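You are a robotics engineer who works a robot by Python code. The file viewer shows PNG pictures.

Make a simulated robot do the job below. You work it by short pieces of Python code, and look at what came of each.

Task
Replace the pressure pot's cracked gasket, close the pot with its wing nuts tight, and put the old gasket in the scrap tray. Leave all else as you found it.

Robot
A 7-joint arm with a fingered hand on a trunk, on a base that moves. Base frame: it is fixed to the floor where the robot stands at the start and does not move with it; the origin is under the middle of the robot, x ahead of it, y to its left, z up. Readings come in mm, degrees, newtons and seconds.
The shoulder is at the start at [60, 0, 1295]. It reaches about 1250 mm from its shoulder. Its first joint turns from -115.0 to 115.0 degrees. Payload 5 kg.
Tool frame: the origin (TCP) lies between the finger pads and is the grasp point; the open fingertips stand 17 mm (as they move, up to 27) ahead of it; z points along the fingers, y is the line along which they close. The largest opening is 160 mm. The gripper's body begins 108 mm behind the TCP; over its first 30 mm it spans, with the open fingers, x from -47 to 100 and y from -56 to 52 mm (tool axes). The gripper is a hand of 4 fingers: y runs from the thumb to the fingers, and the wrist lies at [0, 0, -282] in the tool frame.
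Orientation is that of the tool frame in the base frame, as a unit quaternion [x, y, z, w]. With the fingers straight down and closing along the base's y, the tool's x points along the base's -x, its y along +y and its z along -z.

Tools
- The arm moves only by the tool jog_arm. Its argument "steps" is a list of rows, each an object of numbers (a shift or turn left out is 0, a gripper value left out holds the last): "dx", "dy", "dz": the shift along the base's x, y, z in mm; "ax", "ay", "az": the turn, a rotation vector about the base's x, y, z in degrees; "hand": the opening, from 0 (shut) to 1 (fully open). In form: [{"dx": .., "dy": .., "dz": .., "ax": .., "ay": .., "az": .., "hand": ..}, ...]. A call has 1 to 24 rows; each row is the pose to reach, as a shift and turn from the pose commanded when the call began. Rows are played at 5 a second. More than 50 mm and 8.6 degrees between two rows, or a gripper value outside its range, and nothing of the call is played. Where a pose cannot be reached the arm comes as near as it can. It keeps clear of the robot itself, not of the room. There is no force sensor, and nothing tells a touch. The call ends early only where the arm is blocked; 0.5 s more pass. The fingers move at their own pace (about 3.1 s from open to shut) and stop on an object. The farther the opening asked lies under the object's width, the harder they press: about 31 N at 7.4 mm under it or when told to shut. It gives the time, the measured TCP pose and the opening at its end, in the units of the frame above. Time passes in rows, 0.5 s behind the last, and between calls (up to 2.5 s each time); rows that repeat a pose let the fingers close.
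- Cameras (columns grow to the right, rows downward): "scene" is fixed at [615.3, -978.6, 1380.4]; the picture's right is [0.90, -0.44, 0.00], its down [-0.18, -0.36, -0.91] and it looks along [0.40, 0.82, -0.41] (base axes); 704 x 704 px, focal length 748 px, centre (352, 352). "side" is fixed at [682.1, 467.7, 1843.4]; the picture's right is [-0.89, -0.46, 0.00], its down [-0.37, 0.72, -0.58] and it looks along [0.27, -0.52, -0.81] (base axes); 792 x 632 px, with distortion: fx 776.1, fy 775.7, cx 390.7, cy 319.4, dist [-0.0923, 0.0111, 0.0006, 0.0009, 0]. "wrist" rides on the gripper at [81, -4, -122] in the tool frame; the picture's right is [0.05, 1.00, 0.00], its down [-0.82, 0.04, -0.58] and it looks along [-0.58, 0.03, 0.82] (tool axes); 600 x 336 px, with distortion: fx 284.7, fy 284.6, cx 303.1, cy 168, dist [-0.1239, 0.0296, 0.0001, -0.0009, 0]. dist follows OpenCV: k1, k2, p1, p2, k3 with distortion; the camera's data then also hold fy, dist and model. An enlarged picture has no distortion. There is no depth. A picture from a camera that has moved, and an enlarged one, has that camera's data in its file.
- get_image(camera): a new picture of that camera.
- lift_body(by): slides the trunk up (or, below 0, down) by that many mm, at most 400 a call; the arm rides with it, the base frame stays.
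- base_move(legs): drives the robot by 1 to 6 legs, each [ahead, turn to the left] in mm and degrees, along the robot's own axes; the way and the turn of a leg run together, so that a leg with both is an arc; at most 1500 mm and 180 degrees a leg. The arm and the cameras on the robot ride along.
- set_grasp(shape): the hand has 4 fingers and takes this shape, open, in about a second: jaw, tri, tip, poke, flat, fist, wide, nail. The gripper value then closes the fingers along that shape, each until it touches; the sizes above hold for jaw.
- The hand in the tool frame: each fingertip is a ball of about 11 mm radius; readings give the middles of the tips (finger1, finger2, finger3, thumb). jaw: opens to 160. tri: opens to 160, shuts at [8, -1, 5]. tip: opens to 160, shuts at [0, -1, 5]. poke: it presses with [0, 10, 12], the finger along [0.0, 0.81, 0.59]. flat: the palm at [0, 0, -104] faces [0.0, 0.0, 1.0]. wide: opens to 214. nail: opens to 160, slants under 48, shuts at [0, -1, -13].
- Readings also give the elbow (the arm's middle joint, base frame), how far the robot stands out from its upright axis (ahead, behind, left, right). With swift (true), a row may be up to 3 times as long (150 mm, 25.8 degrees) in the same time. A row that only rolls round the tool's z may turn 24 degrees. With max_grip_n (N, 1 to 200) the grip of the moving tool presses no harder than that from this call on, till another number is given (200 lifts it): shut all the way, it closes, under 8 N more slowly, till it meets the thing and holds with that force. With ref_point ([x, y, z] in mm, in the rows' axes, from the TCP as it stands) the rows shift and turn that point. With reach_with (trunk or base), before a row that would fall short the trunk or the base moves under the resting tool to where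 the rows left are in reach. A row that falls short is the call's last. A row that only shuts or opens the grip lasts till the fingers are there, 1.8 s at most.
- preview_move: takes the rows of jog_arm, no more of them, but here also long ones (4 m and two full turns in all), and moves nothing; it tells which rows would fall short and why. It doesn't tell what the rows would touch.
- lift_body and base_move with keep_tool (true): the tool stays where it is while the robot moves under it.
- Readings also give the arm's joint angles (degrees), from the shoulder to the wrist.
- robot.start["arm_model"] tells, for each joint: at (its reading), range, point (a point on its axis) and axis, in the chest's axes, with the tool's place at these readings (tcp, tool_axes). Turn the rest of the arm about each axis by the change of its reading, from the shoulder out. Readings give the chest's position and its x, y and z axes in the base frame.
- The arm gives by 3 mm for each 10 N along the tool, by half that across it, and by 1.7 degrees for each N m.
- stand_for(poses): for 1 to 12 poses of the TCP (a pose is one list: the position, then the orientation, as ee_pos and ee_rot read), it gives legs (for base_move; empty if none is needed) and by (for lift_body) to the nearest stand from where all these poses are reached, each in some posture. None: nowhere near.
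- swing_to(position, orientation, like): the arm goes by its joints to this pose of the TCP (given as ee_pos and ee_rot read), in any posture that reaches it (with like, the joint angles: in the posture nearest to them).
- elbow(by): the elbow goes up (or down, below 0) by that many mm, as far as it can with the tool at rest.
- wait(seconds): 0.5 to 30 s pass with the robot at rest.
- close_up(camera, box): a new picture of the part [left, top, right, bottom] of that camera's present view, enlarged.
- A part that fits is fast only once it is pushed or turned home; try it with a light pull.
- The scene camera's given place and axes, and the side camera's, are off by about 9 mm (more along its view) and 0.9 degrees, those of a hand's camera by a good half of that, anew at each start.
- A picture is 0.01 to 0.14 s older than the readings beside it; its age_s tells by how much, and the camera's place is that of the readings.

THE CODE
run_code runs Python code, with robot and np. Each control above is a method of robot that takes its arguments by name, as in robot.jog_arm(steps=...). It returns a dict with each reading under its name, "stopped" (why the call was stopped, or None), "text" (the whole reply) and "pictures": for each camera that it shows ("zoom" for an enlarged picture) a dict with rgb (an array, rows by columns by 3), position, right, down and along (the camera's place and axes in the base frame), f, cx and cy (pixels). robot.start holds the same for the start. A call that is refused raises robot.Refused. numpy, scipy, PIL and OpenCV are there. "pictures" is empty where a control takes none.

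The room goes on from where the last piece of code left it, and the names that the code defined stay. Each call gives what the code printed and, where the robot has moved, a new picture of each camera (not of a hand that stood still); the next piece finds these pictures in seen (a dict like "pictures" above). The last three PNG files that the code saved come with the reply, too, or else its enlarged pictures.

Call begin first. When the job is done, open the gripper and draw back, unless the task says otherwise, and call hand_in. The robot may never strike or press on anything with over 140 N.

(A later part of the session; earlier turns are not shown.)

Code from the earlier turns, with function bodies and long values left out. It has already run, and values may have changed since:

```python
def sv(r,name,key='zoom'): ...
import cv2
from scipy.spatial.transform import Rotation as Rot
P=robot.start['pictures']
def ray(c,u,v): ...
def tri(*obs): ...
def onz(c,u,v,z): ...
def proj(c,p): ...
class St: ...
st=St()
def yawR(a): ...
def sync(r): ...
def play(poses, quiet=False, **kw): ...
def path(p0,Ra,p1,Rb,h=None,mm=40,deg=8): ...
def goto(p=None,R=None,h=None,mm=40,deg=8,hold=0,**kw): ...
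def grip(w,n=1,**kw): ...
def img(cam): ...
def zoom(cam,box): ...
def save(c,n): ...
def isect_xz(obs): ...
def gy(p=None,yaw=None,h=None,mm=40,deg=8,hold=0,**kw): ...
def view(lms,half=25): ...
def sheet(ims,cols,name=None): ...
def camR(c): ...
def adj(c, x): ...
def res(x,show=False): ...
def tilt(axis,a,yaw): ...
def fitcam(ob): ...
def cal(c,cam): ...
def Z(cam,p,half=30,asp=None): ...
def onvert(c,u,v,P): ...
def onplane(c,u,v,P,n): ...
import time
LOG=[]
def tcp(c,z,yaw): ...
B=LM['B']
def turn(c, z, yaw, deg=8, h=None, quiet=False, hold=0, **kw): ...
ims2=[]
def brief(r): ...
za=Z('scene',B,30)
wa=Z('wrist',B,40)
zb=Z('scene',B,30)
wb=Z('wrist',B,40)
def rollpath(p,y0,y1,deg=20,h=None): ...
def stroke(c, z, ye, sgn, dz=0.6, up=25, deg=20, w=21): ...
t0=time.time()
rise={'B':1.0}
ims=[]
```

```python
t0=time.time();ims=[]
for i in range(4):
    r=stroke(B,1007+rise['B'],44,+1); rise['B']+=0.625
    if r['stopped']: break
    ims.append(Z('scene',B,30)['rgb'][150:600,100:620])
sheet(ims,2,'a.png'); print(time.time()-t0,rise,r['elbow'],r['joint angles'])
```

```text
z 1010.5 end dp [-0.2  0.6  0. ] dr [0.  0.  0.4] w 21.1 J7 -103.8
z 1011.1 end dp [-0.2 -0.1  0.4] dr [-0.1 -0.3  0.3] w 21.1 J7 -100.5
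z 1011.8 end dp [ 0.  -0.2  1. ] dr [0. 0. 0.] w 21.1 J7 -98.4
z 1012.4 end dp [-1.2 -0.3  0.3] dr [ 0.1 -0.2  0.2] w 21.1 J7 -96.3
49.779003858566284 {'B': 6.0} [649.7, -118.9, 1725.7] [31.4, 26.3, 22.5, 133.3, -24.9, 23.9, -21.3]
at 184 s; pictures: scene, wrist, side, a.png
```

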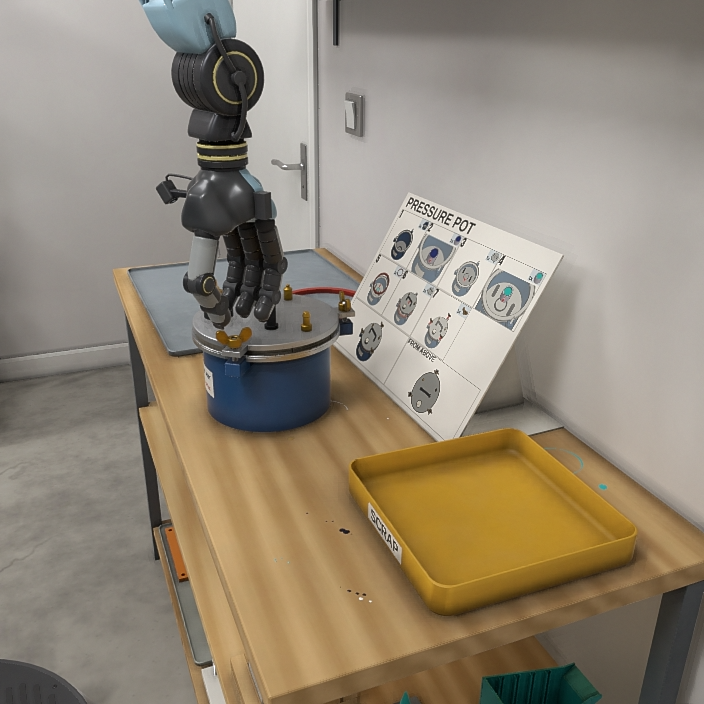

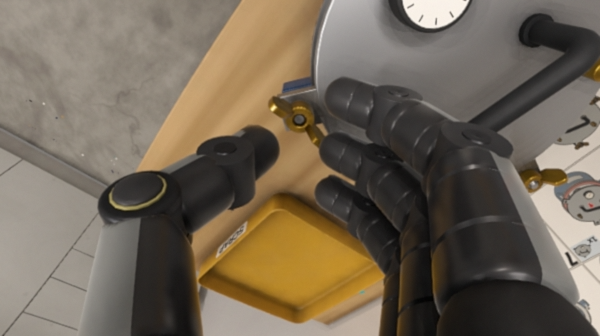

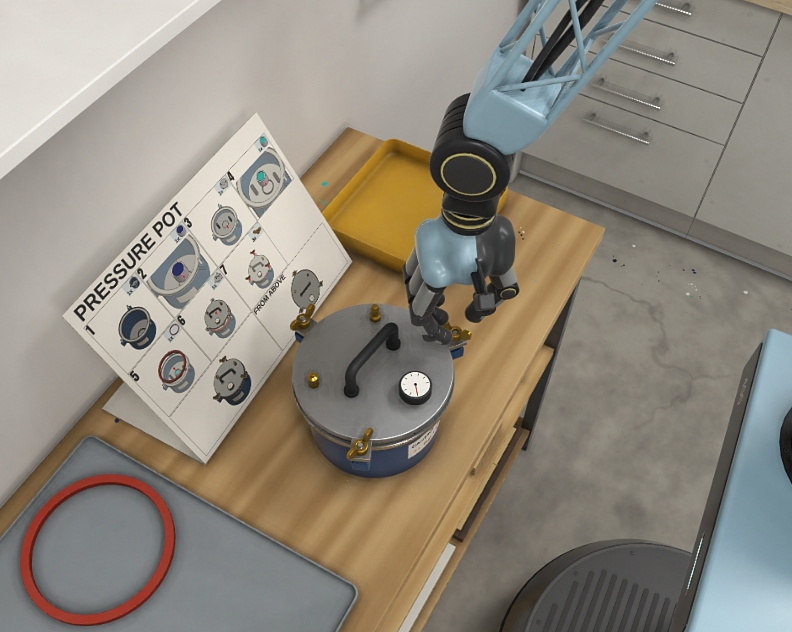

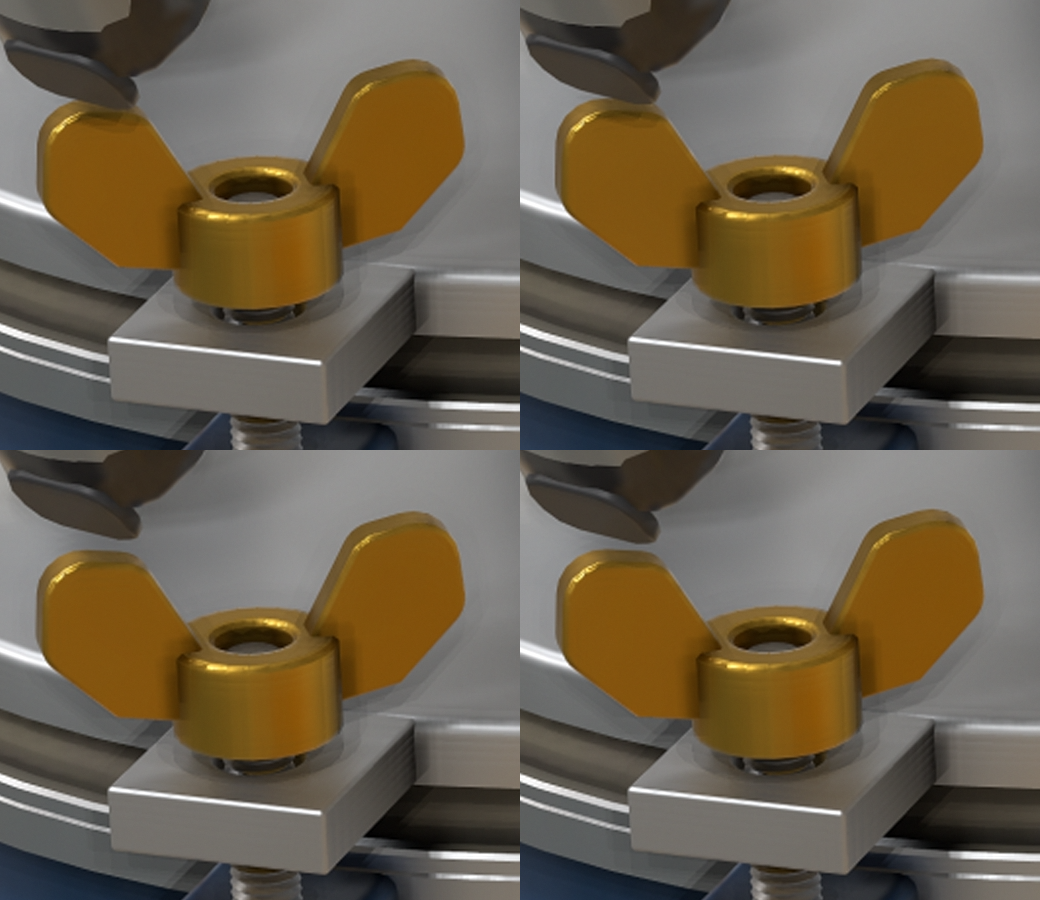

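```python
rise['B']=3.8
zt1=Z('scene',[880,-330,840],60); zt2=Z('side',[880,-330,840],60)
save(zt1,'b.png'); save(zt2,'c.png')
gy(tcp(B,1036,-8),-8,h=27/160.)
wa=Z('wrist',B,40)
gy(tcp(B,1006,-8),mm=8)
wb=Z('wrist',B,50)
r=grip(12,n=3,max_grip_n=12); print(r['fingertips'])
wc=Z('wrist',B,50)
sheet([wa['rgb'],wb['rgb'],wc['rgb']],2,'a.png');
```

```text
t 185.8 cmd [ 874.5  -91.2 1036. ] yaw -8 dp [ 0.6 -0.1  1.3] dr [-0.  -0.3 -0. ] w 26.4 J7 -57.2 f2 [0.4, 24.6, 7.5] th [0.1, -26.1, 4.5] 
t 187.0 cmd [ 874.5  -91.2 1006. ] yaw -8 dp [-0.1  0.7  0. ] dr [-0.  -0.2 -0.3] w 26.4 J7 -53.2 f2 [0.4, 24.6, 7.5] th [0.1, -26.1, 4.5] 
t 188.5 cmd [ 874.5  -91.2 1006. ] yaw -8 dp [-0.6 -0.9  0. ] dr [-0.1 -0.2 -0.4] w 14.3 J7 -53.2 f2 [0.5, 18.1, 7.0] th [0.1, -18.4, 2.9] 
[[30.2, 13.1, 4.5], [0.5, 18.1, 7.0], [-29.1, 12.7, 3.4], [0.1, -18.4, 2.9]]
at 189 s; pictures: scene, wrist, side, b.png, c.png, a.png
```

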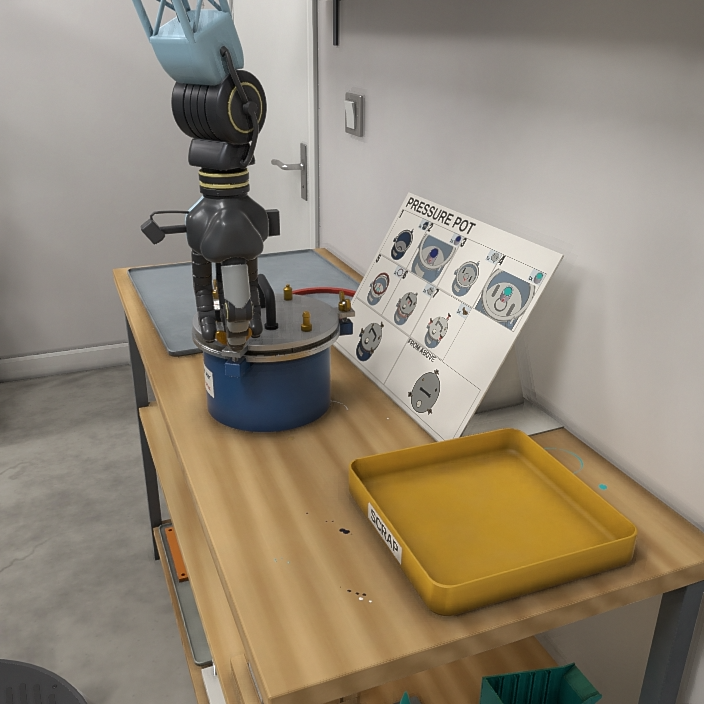

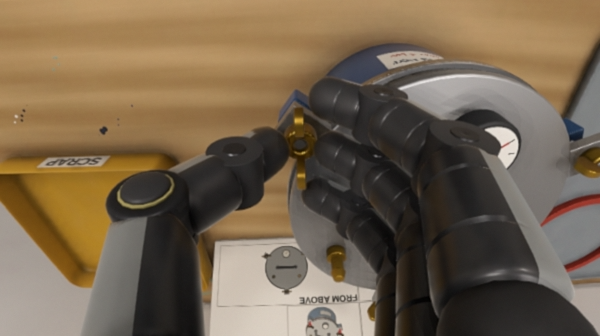

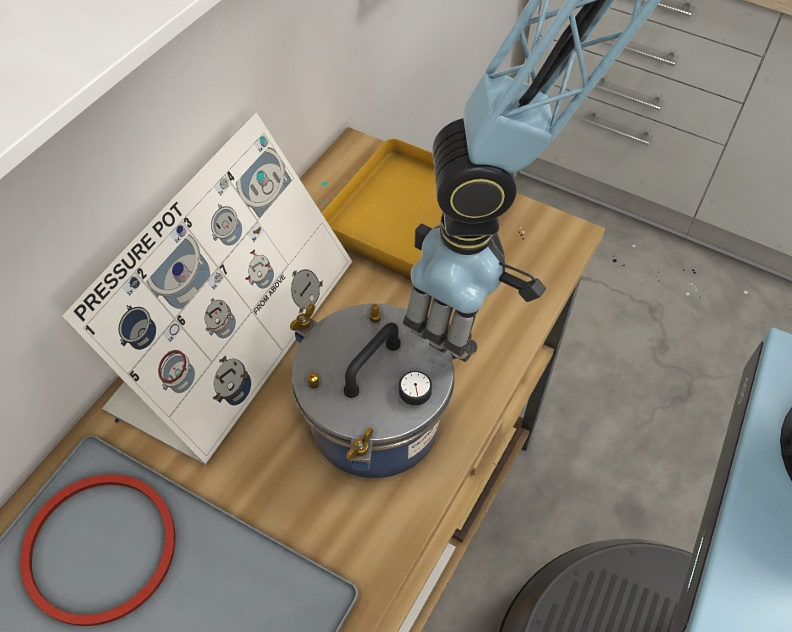

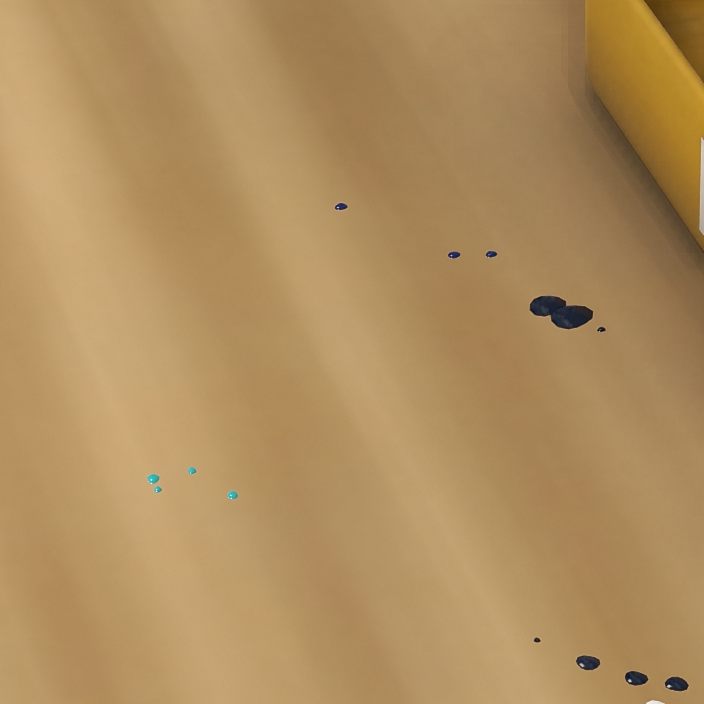

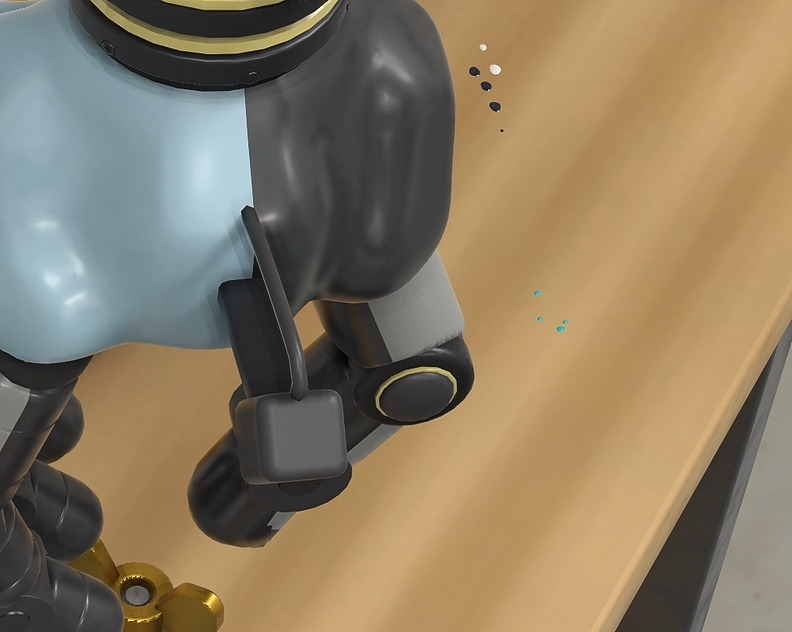

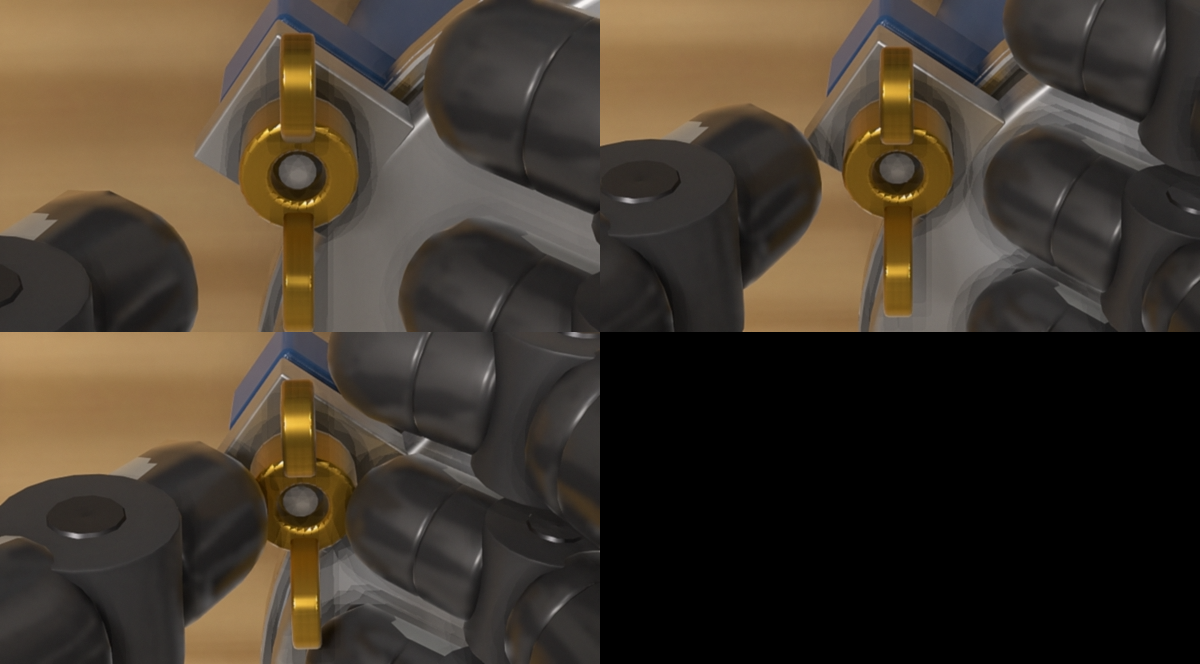

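```python
print(tri((zt1,233,495),(zt2,537,293)),tri((zt1,153,479),(zt2,560,329)),tri((zt1,588,662),(zt2,495,106)),tri((zt1,537,640),(zt2,502,130)))
gy(tcp(B,1011,-8),mm=2)
wa=Z('wrist',B+[0,0,5],50); za=Z('scene',B,30)
save(wa,'a.png'); save(za,'b.png')
```

```text
(array([ 843.43, -359.28,  840.71]), [0.7, 0.7]) (array([ 831.67, -348.73,  840.74]), [0.8, 0.8]) (array([ 883.88, -427.53,  840.67]), [0.6, 0.6]) (array([ 878.06, -418.68,  840.74]), [0.6, 0.6])
t 189.6 cmd [ 874.5  -91.2 1011. ] yaw -8 dp [ 0.8 -0.   0.6] dr [-0.  -0.3 -0.1] w 12.0 J7 -53.9 f2 [0.6, 13.7, 6.0] th [0.3, -14.6, 3.4]
at 190 s; pictures: scene, wrist, side, a.png, b.png
```

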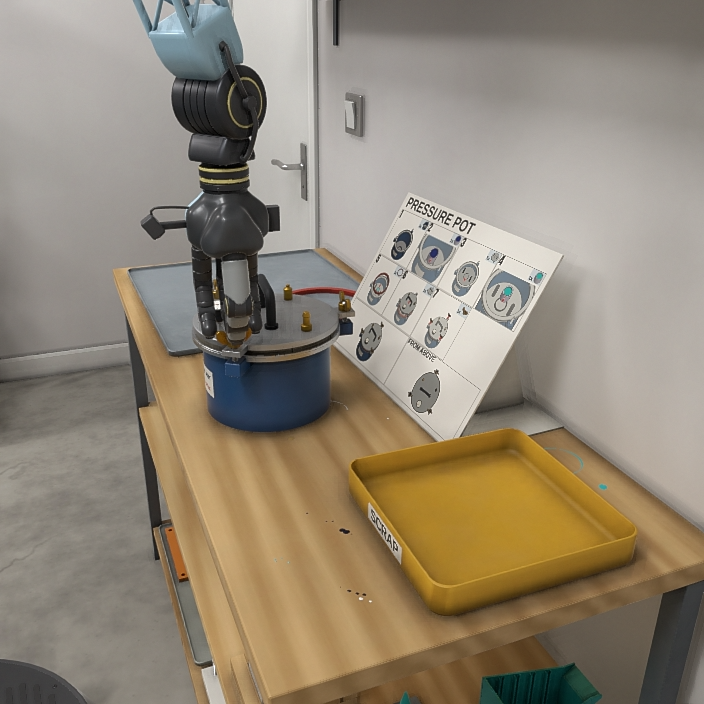

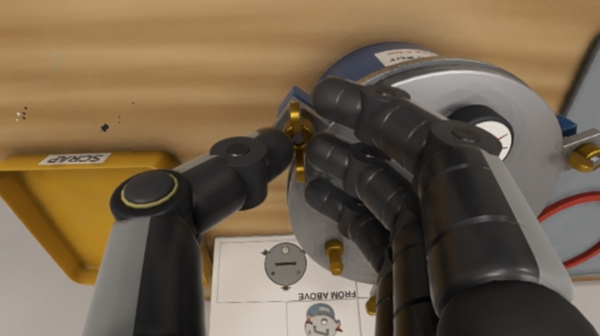

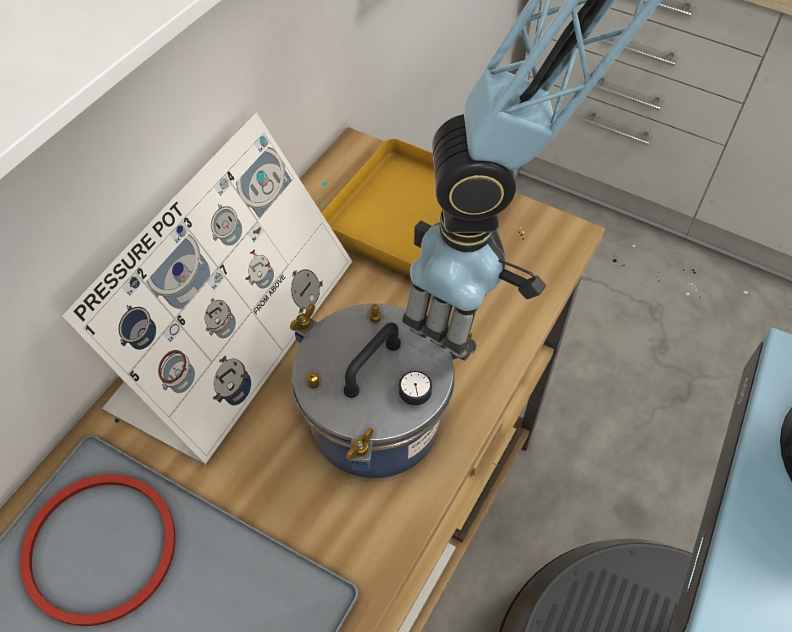

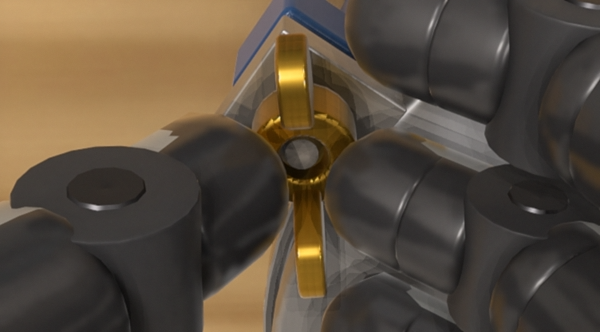

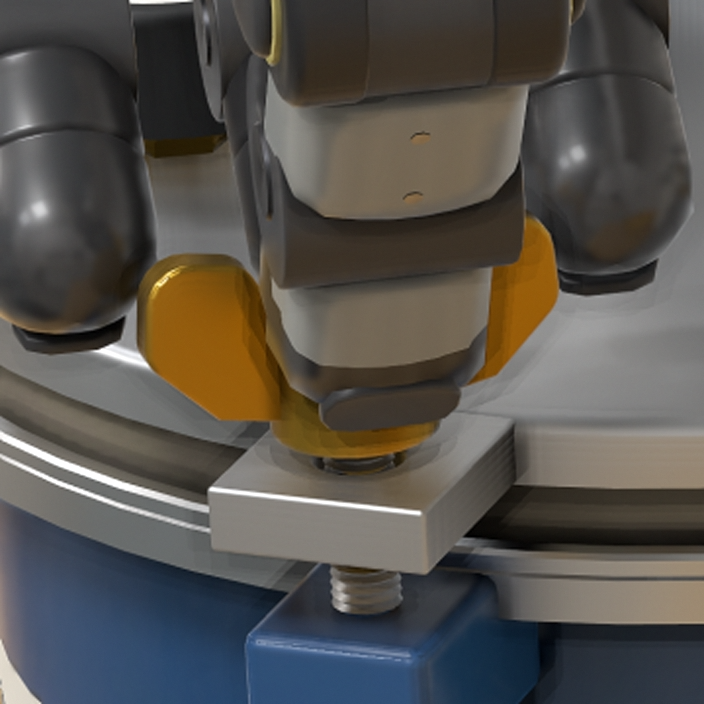

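```python
from scipy.optimize import minimize
ZT=840.7
WING=np.array([(8.5,2.8),(16.5,3.5),(21.7,7.5),(23.5,11.4),(22.8,18.2),(20.1,21.5),(13.7,21.1),(7.4,11.2)])
def nutparts(x):
    # x: px,py,pz(bottom),theta,tiltx,tilty
    R=Rot.from_rotvec([x[4],x[5],0],degrees=True)*Rot.from_euler('z',x[3],degrees=True); P=np.array(x[:3])
    a=np.linspace(0,2*np.pi,24,endpoint=False)
    hub=np.concatenate([np.c_[r*np.cos(a),r*np.sin(a),np.full(24,z)] for r,z in[(8.6,0),(9.3,0.8),(9.3,10.2),(8.6,11)]])
    ws=[np.concatenate([np.c_[s*WING[:,0],np.full(8,t),WING[:,1]] for t in(-2.5,2.5)]) for s in(1,-1)]
    bore=np.c_[4.3*np.cos(a),4.3*np.sin(a),np.full(24,10.6)]
    return [R.apply(q)+P for q in [hub]+ws+[bore]]
def nutmask(c,x):
    m=np.zeros(c['rgb'].shape[:2],np.uint8); b=m.copy(); ps=nutparts(x)
    for q in ps[:3]: cv2.fillConvexPoly(m,cv2.convexHull((proj(c,q)*16).astype(np.int32)),255,cv2.LINE_AA,4)
    return m/255.
def brass(c):
    h=cv2.cvtColor(cv2.GaussianBlur(c['rgb'],(0,0),1),cv2.COLOR_RGB2HSV).astype(float)
    sat=h[...,1]/255; m=np.clip((sat-0.60)/0.10,0,1)*((h[...,0]>8)&(h[...,0]<32))
    dark=(h[...,2]<125)&(sat<0.45)
    return m,~dark
def fitnut(cs,x0,free=(0,1,3),show=None):
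    data=[brass(c) for c in cs]; x0=np.array(x0,float); free=list(free); sc=np.array([1,1,1,4,4,4.])[free]
    def f(y):
        x=x0.copy(); x[free]+=y*sc; t=0
        for c,(m,ok) in zip(cs,data):
            r=nutmask(c,x); k=(np.linalg.norm(x[:3]-c['position'])/c['f'])**2
            t+=k*np.sum(r*(1-2*m)*ok)
        return t
    y=np.zeros(len(free))
    for stp in(2.,0.6):
        s=minimize(f,y,method='Nelder-Mead',options=dict(initial_simplex=np.vstack([y,y+np.eye(len(free))*stp]),xatol=0.03,fatol=0.02)); y=s.x
    x=x0.copy(); x[free]+=y*sc
    return x,[drawnut(c,x) for c in cs]
def drawnut(c,x):
    im=c['rgb'].copy(); ps=nutparts(x)
    for q in ps: cv2.polylines(im,[cv2.convexHull((proj(c,q)*16).astype(np.int32))],True,(0,255,0),1,cv2.LINE_AA,4)
    return im
grip(26,n=1)
gy(tcp(B,1040,-8),mm=10)
gy(tcp(B,1040,-98),-98,h=60/160.)
wa=Z('wrist',B,45); za=Z('scene',B,30)
x,ims=fitnut([wa],[B[0],B[1],987.8,-8,0,0]); print(x)
save(ims[0],'a.png'); save(drawnut(za,x),'b.png')
```

```text
t 190.6 cmd [ 874.5  -91.2 1011. ] yaw -8 dp [ 0.7 -0.3  0.2] dr [-0.  -0.3 -0.1] w 26.4 J7 -53.9 f2 [0.9, 22.5, 6.2] th [-0.4, -25.2, 3.4] 
t 191.7 cmd [ 874.5  -91.2 1040. ] yaw -8 dp [0.2 1.9 0.8] dr [-0.  -0.3 -0.1] w 26.7 J7 -57.6 f2 [0.9, 22.5, 6.2] th [0.2, -25.6, 3.6] 
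t 194.5 cmd [ 875.3  -92.2 1040. ] yaw -98 dp [-1.1 -0.1  0.3] dr [ 0.1 -0.2 -0.3] w 59.6 J7 10.2 f2 [-0.1, 40.6, 5.3] th [0.3, -41.9, 4.5] 
[874.35 -92.18 987.8   -0.53   0.     0.  ]
at 195 s; pictures: scene, wrist, side, a.png, b.png
```

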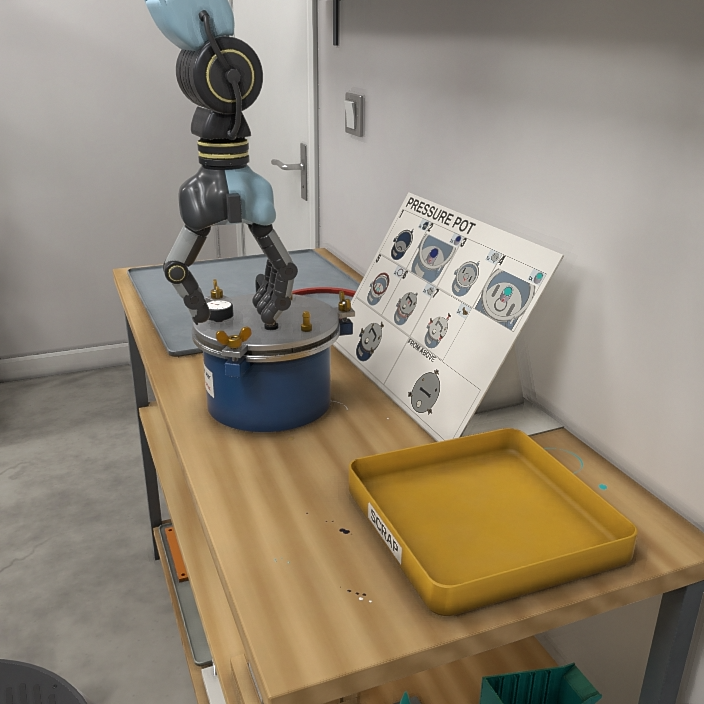

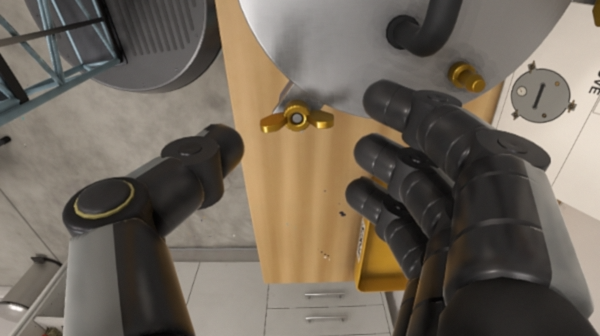

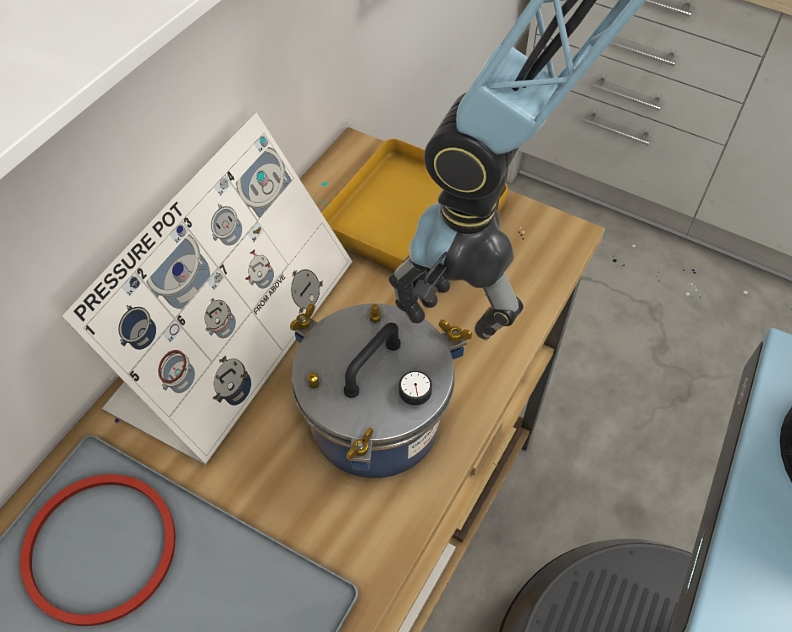

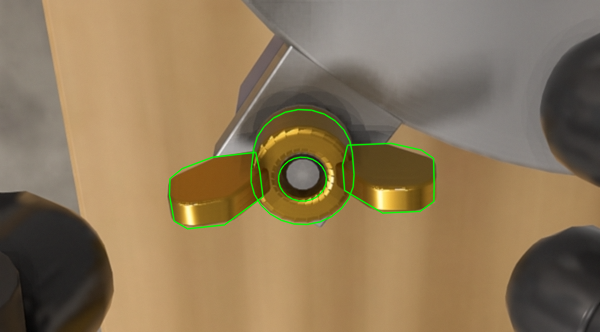

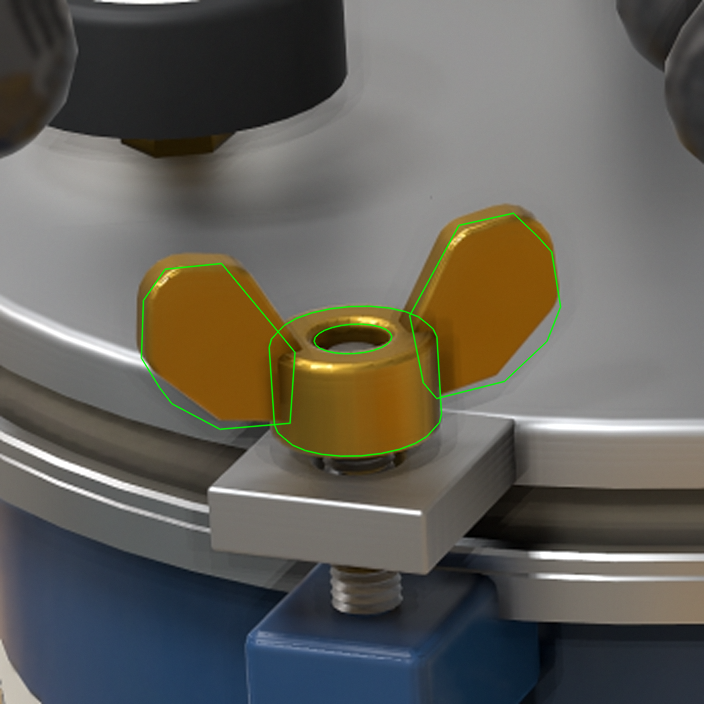

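```python
WING=np.array([(8.5,3.5),(16.2,4.4),(22.5,11),(23.6,13),(23.5,19),(20.5,22.3),(14,22.2),(7.4,11.2)])
turn(B,1045,89.5,deg=8)
gy(tcp(B,1008.8,89.5),h=56/160.,mm=8)
wa=Z('wrist',B,55)
r=grip(41,n=3,max_grip_n=14); print(r['fingertips'])
wb=Z('wrist',B,55)
gy(st.p+[0,0,5],mm=2)
wc=Z('wrist',B,55); za=Z('scene',B,30)
sheet([wa['rgb'],wb['rgb'],wc['rgb']],2,'a.png'); save(za,'b.png')
```

```text
t 200.2 cmd [ 873.5  -92.  1045. ] yaw 89.5 dp [-0.6  0.   0. ] dr [0. 0. 0.] w 59.6 J7 -138.1 f2 [-0.1, 40.6, 5.3] th [0.3, -41.9, 4.5] 
t 201.6 cmd [ 873.5  -92.  1008.8] yaw 89.5 dp [0.2 1.3 0.3] dr [ 0.   0.  -0.2] w 56.0 J7 -132.8 f2 [-0.2, 38.4, 5.4] th [0.0, -41.6, 3.9] 
t 203.4 cmd [ 873.5  -92.  1008.8] yaw 89.5 dp [0.3 1.1 0.5] dr [-0.1 -0.1 -0.2] w 42.2 J7 -132.7 f2 [0.5, 33.0, 6.2] th [0.2, -34.5, 3.4] 
[[30.9, 29.0, 6.2], [0.5, 33.0, 6.2], [-30.2, 28.8, 6.7], [0.2, -34.5, 3.4]]
t 204.5 cmd [ 873.5  -92.  1013.8] yaw 89.5 dp [0.2 0.4 0.7] dr [ 0.   0.  -0.2] w 42.4 J7 -133.3 f2 [0.2, 33.6, 6.4] th [0.2, -34.5, 3.4]
at 205 s; pictures: scene, wrist, side, a.png, b.png
```

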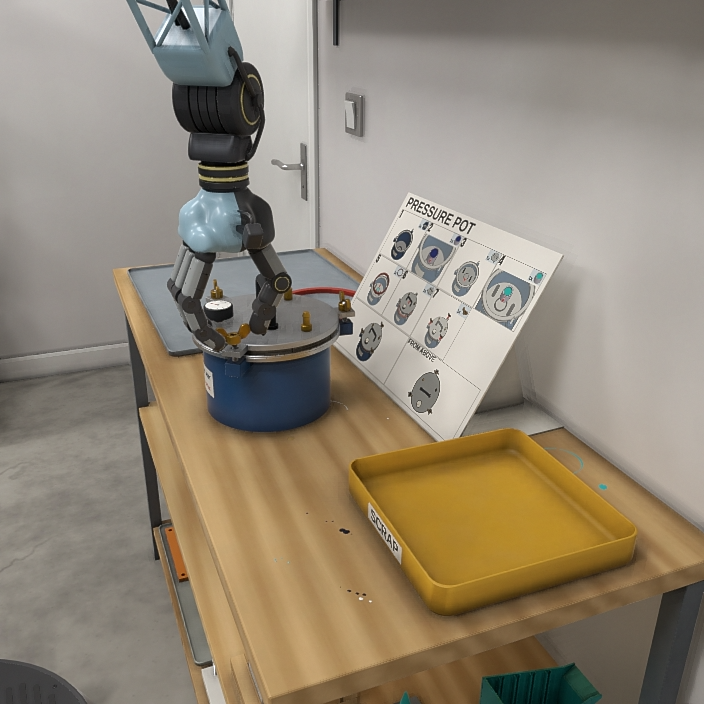

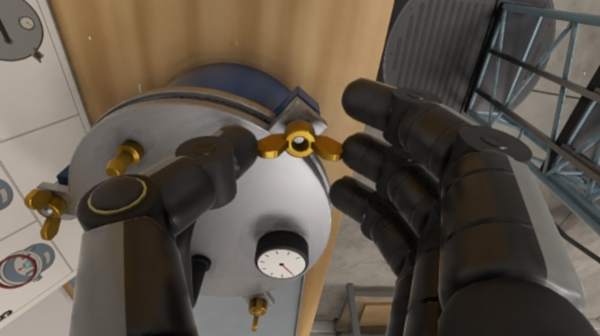

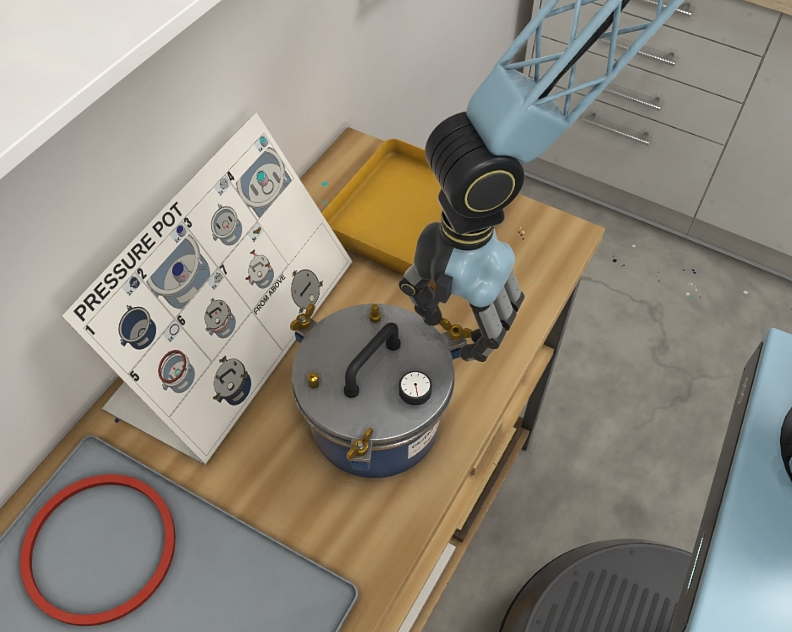

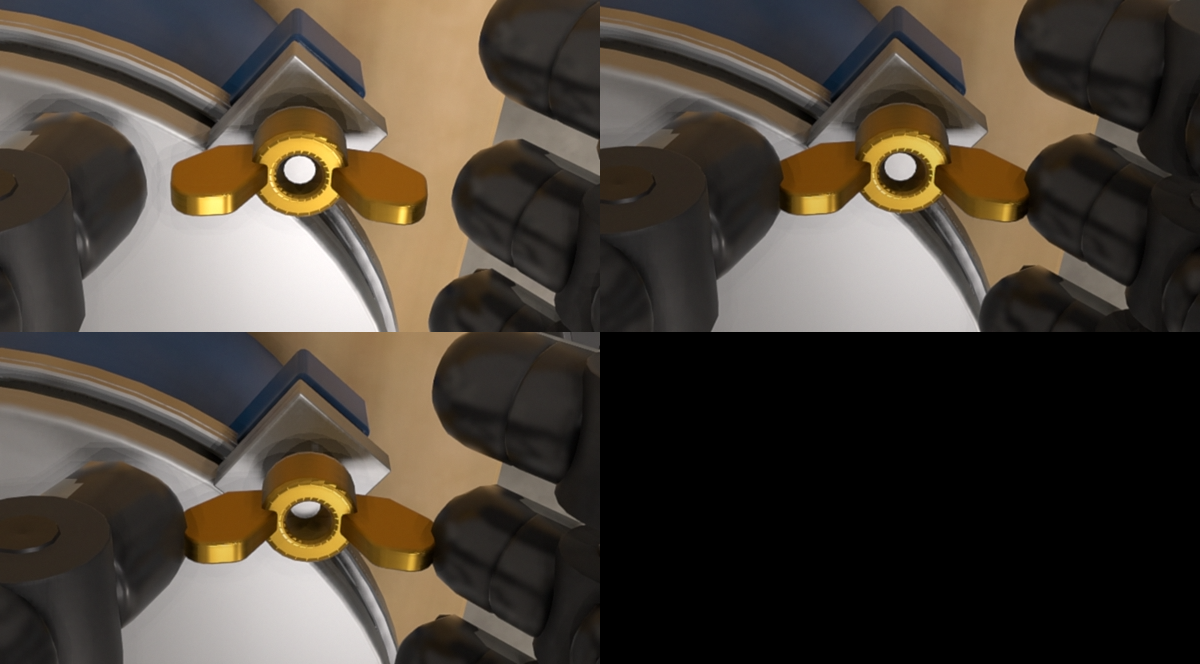

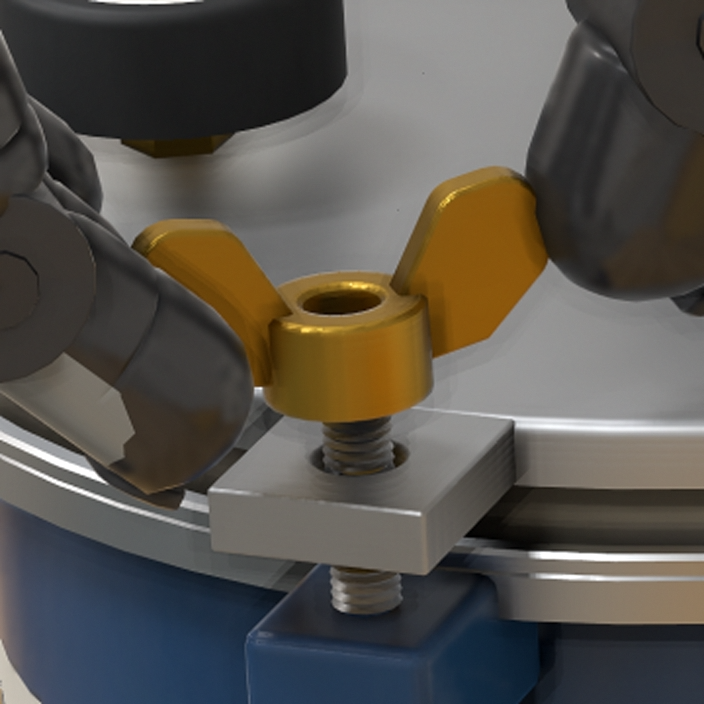

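```python
def held(x0=None,cams=('wrist','scene'),half=(55,30)):
    p=st.p+st.R.apply([0,-0.9,21]); x0=[p[0],p[1],p[2],st.yaw+90,0,0] if x0 is None else x0
    cs=[Z(c,p+[0,0,10],h) for c,h in zip(cams,half)]
    x,ims=fitnut(cs,x0,free=(0,1,2,3,4,5) if len(cs)>1 else (0,1,3))
    print('nut',x,'rel',x[:3]-p)
    return x,ims
grip(38,n=2)
gy(st.p+[0,0,10],mm=3)
gy(st.p+[0,0,20],mm=10)
x,ims=held(); save(ims[0],'a.png'); save(ims[1],'b.png')
PB=np.array([860,-360.])
gy(tcp(PB,1040,90),90,mm=25)
gy(tcp(PB,875,90),mm=25)
x,ims=held(); save(ims[1],'c.png')
```

```text
t 205.5 cmd [ 873.5  -92.  1013.8] yaw 89.5 dp [ 0.6 -0.5 -0.5] dr [-0.1 -0.1 -0.2] w 39.1 J7 -133.3 f2 [-0.1, 33.7, 6.6] th [-0.7, -31.9, 3.5] 
t 206.8 cmd [ 873.5  -92.  1023.8] yaw 89.5 dp [-0.6 -2.   0.9] dr [ 0.   0.  -0.2] w 38.1 J7 -134.7 f2 [0.4, 33.3, 7.0] th [-0.7, -31.9, 3.5] 
t 207.8 cmd [ 873.5  -92.  1043.8] yaw 89.5 dp [ 0.1  0.6 -0.2] dr [ 0.   0.  -0.2] w 38.2 J7 -137.3 f2 [0.0, 34.2, 6.9] th [-0.3, -30.9, 4.1] 
nut [ 873.28  -90.83 1014.95  175.89    1.98   -7.45] rel [-1.12  1.23 -7.85]
t 210.6 cmd [ 859.1 -360.  1040. ] yaw 90 dp [-0.9  1.1  0.4] dr [ 0.3 -0.  -0.2] w 39.4 J7 -171.0 f2 [0.0, 29.8, 5.0] th [0.0, -31.5, 3.8] 
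t 212.4 cmd [ 859.1 -360.   875. ] yaw 90 dp [ 0.2 -0.1  1.3] dr [ 0.3 -0.  -0.2] w 39.4 J7 -159.3 f2 [0.0, 29.8, 5.0] th [0.0, -31.5, 3.8] 
nut [ 788.5  -345.14  890.95  352.3   115.79  -48.37] rel [-71.5   14.86  36.95]
at 212 s; pictures: scene, wrist, side, a.png, b.png, c.png
```

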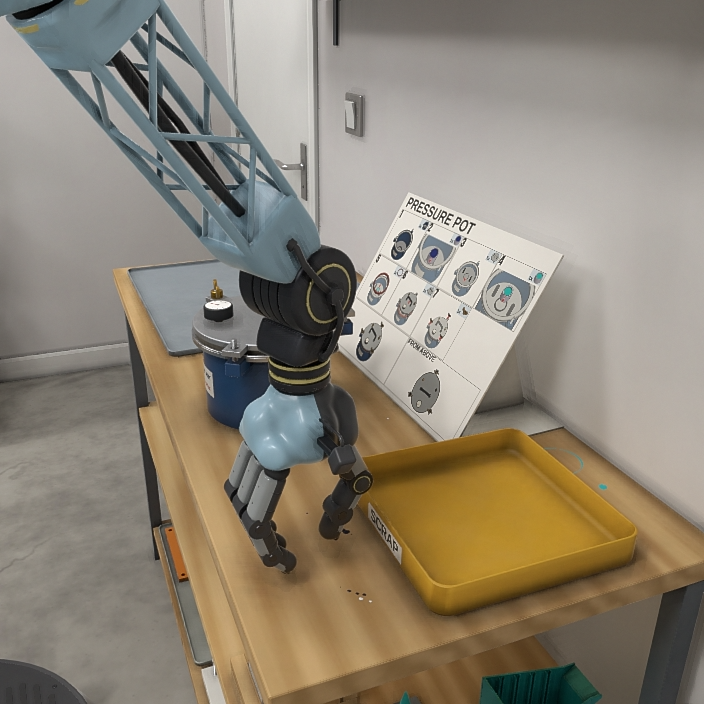

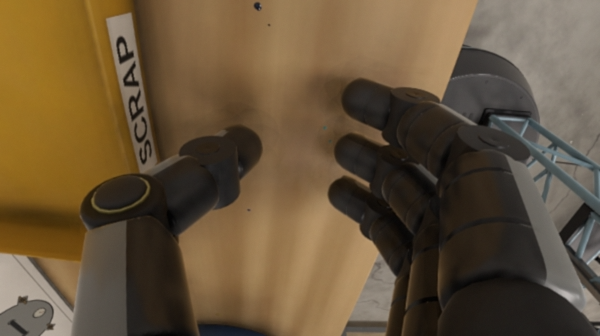

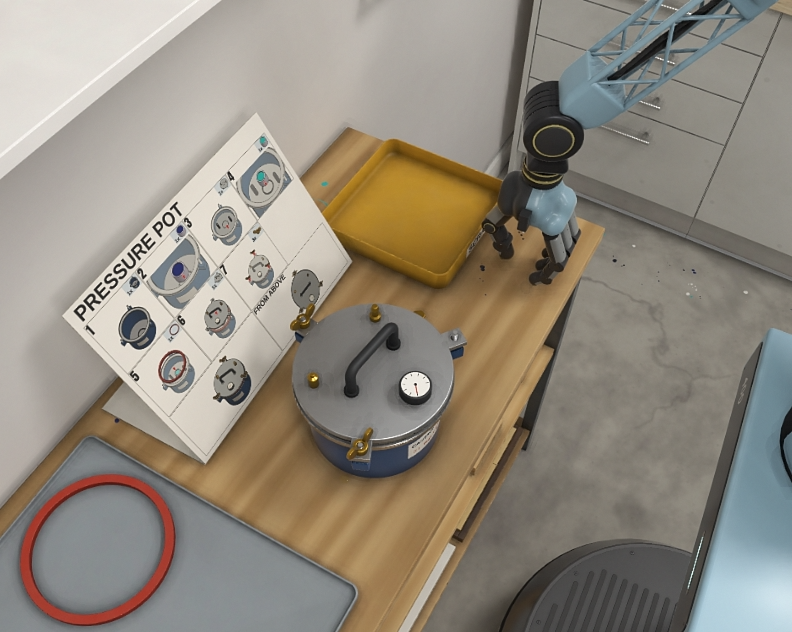

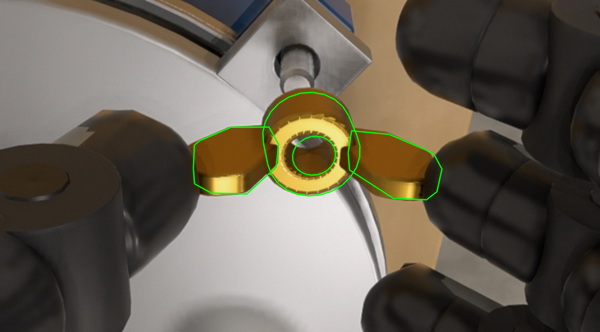

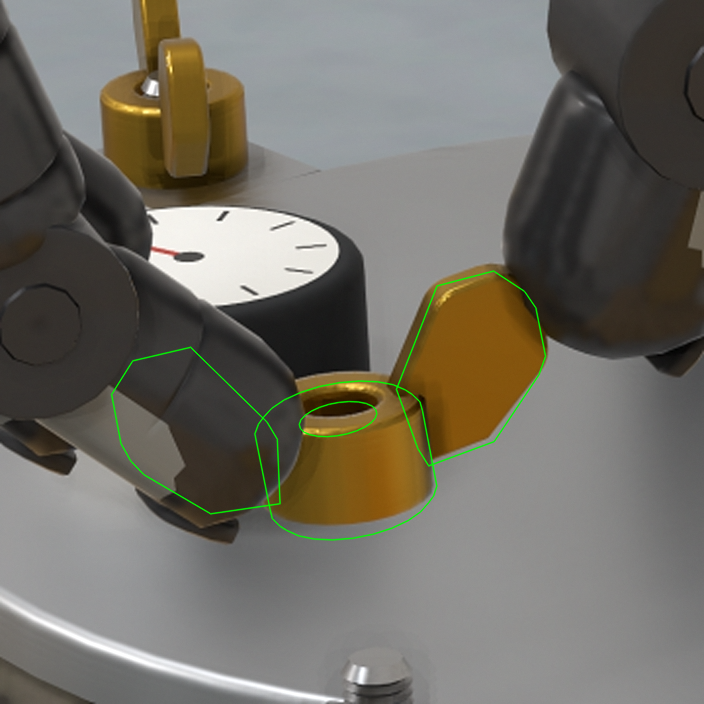

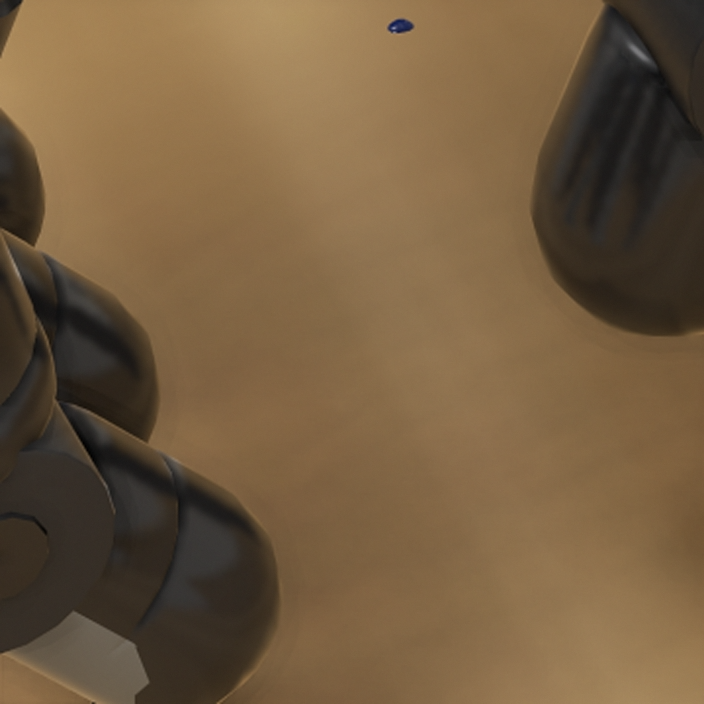

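```python
gy([850,-300,1000],90,h=1.0)
gy([830,-170,1100],0)
za=Z('scene',[930,-130,850],70); wa=img('wrist'); 
save(za,'a.png')
d=np.abs(img('scene')['rgb'].astype(int)-P['scene']['rgb'].astype(int)).sum(2); save(np.clip(d*2,0,255).astype(np.uint8),'b.png')
```

```text
t 213.8 cmd [ 850. -300. 1000.] yaw 90 dp [-0.6  1.3  0.6] dr [ 0.1  0.1 -0.2] w 105.3 J7 -159.6 f2 [0.0, 65.8, 6.3] th [-0.1, -67.9, 5.4] 
t 216.8 cmd [ 830. -170. 1100.] yaw 0 dp [ 0.9 -2.   0.3] dr [ 0.  -0.2 -0.2] w 159.5 J7 -81.3 f2 [0.4, 90.0, 5.2] th [-0.6, -93.0, 3.4]
at 217 s; pictures: scene, wrist, side, a.png, b.png
```

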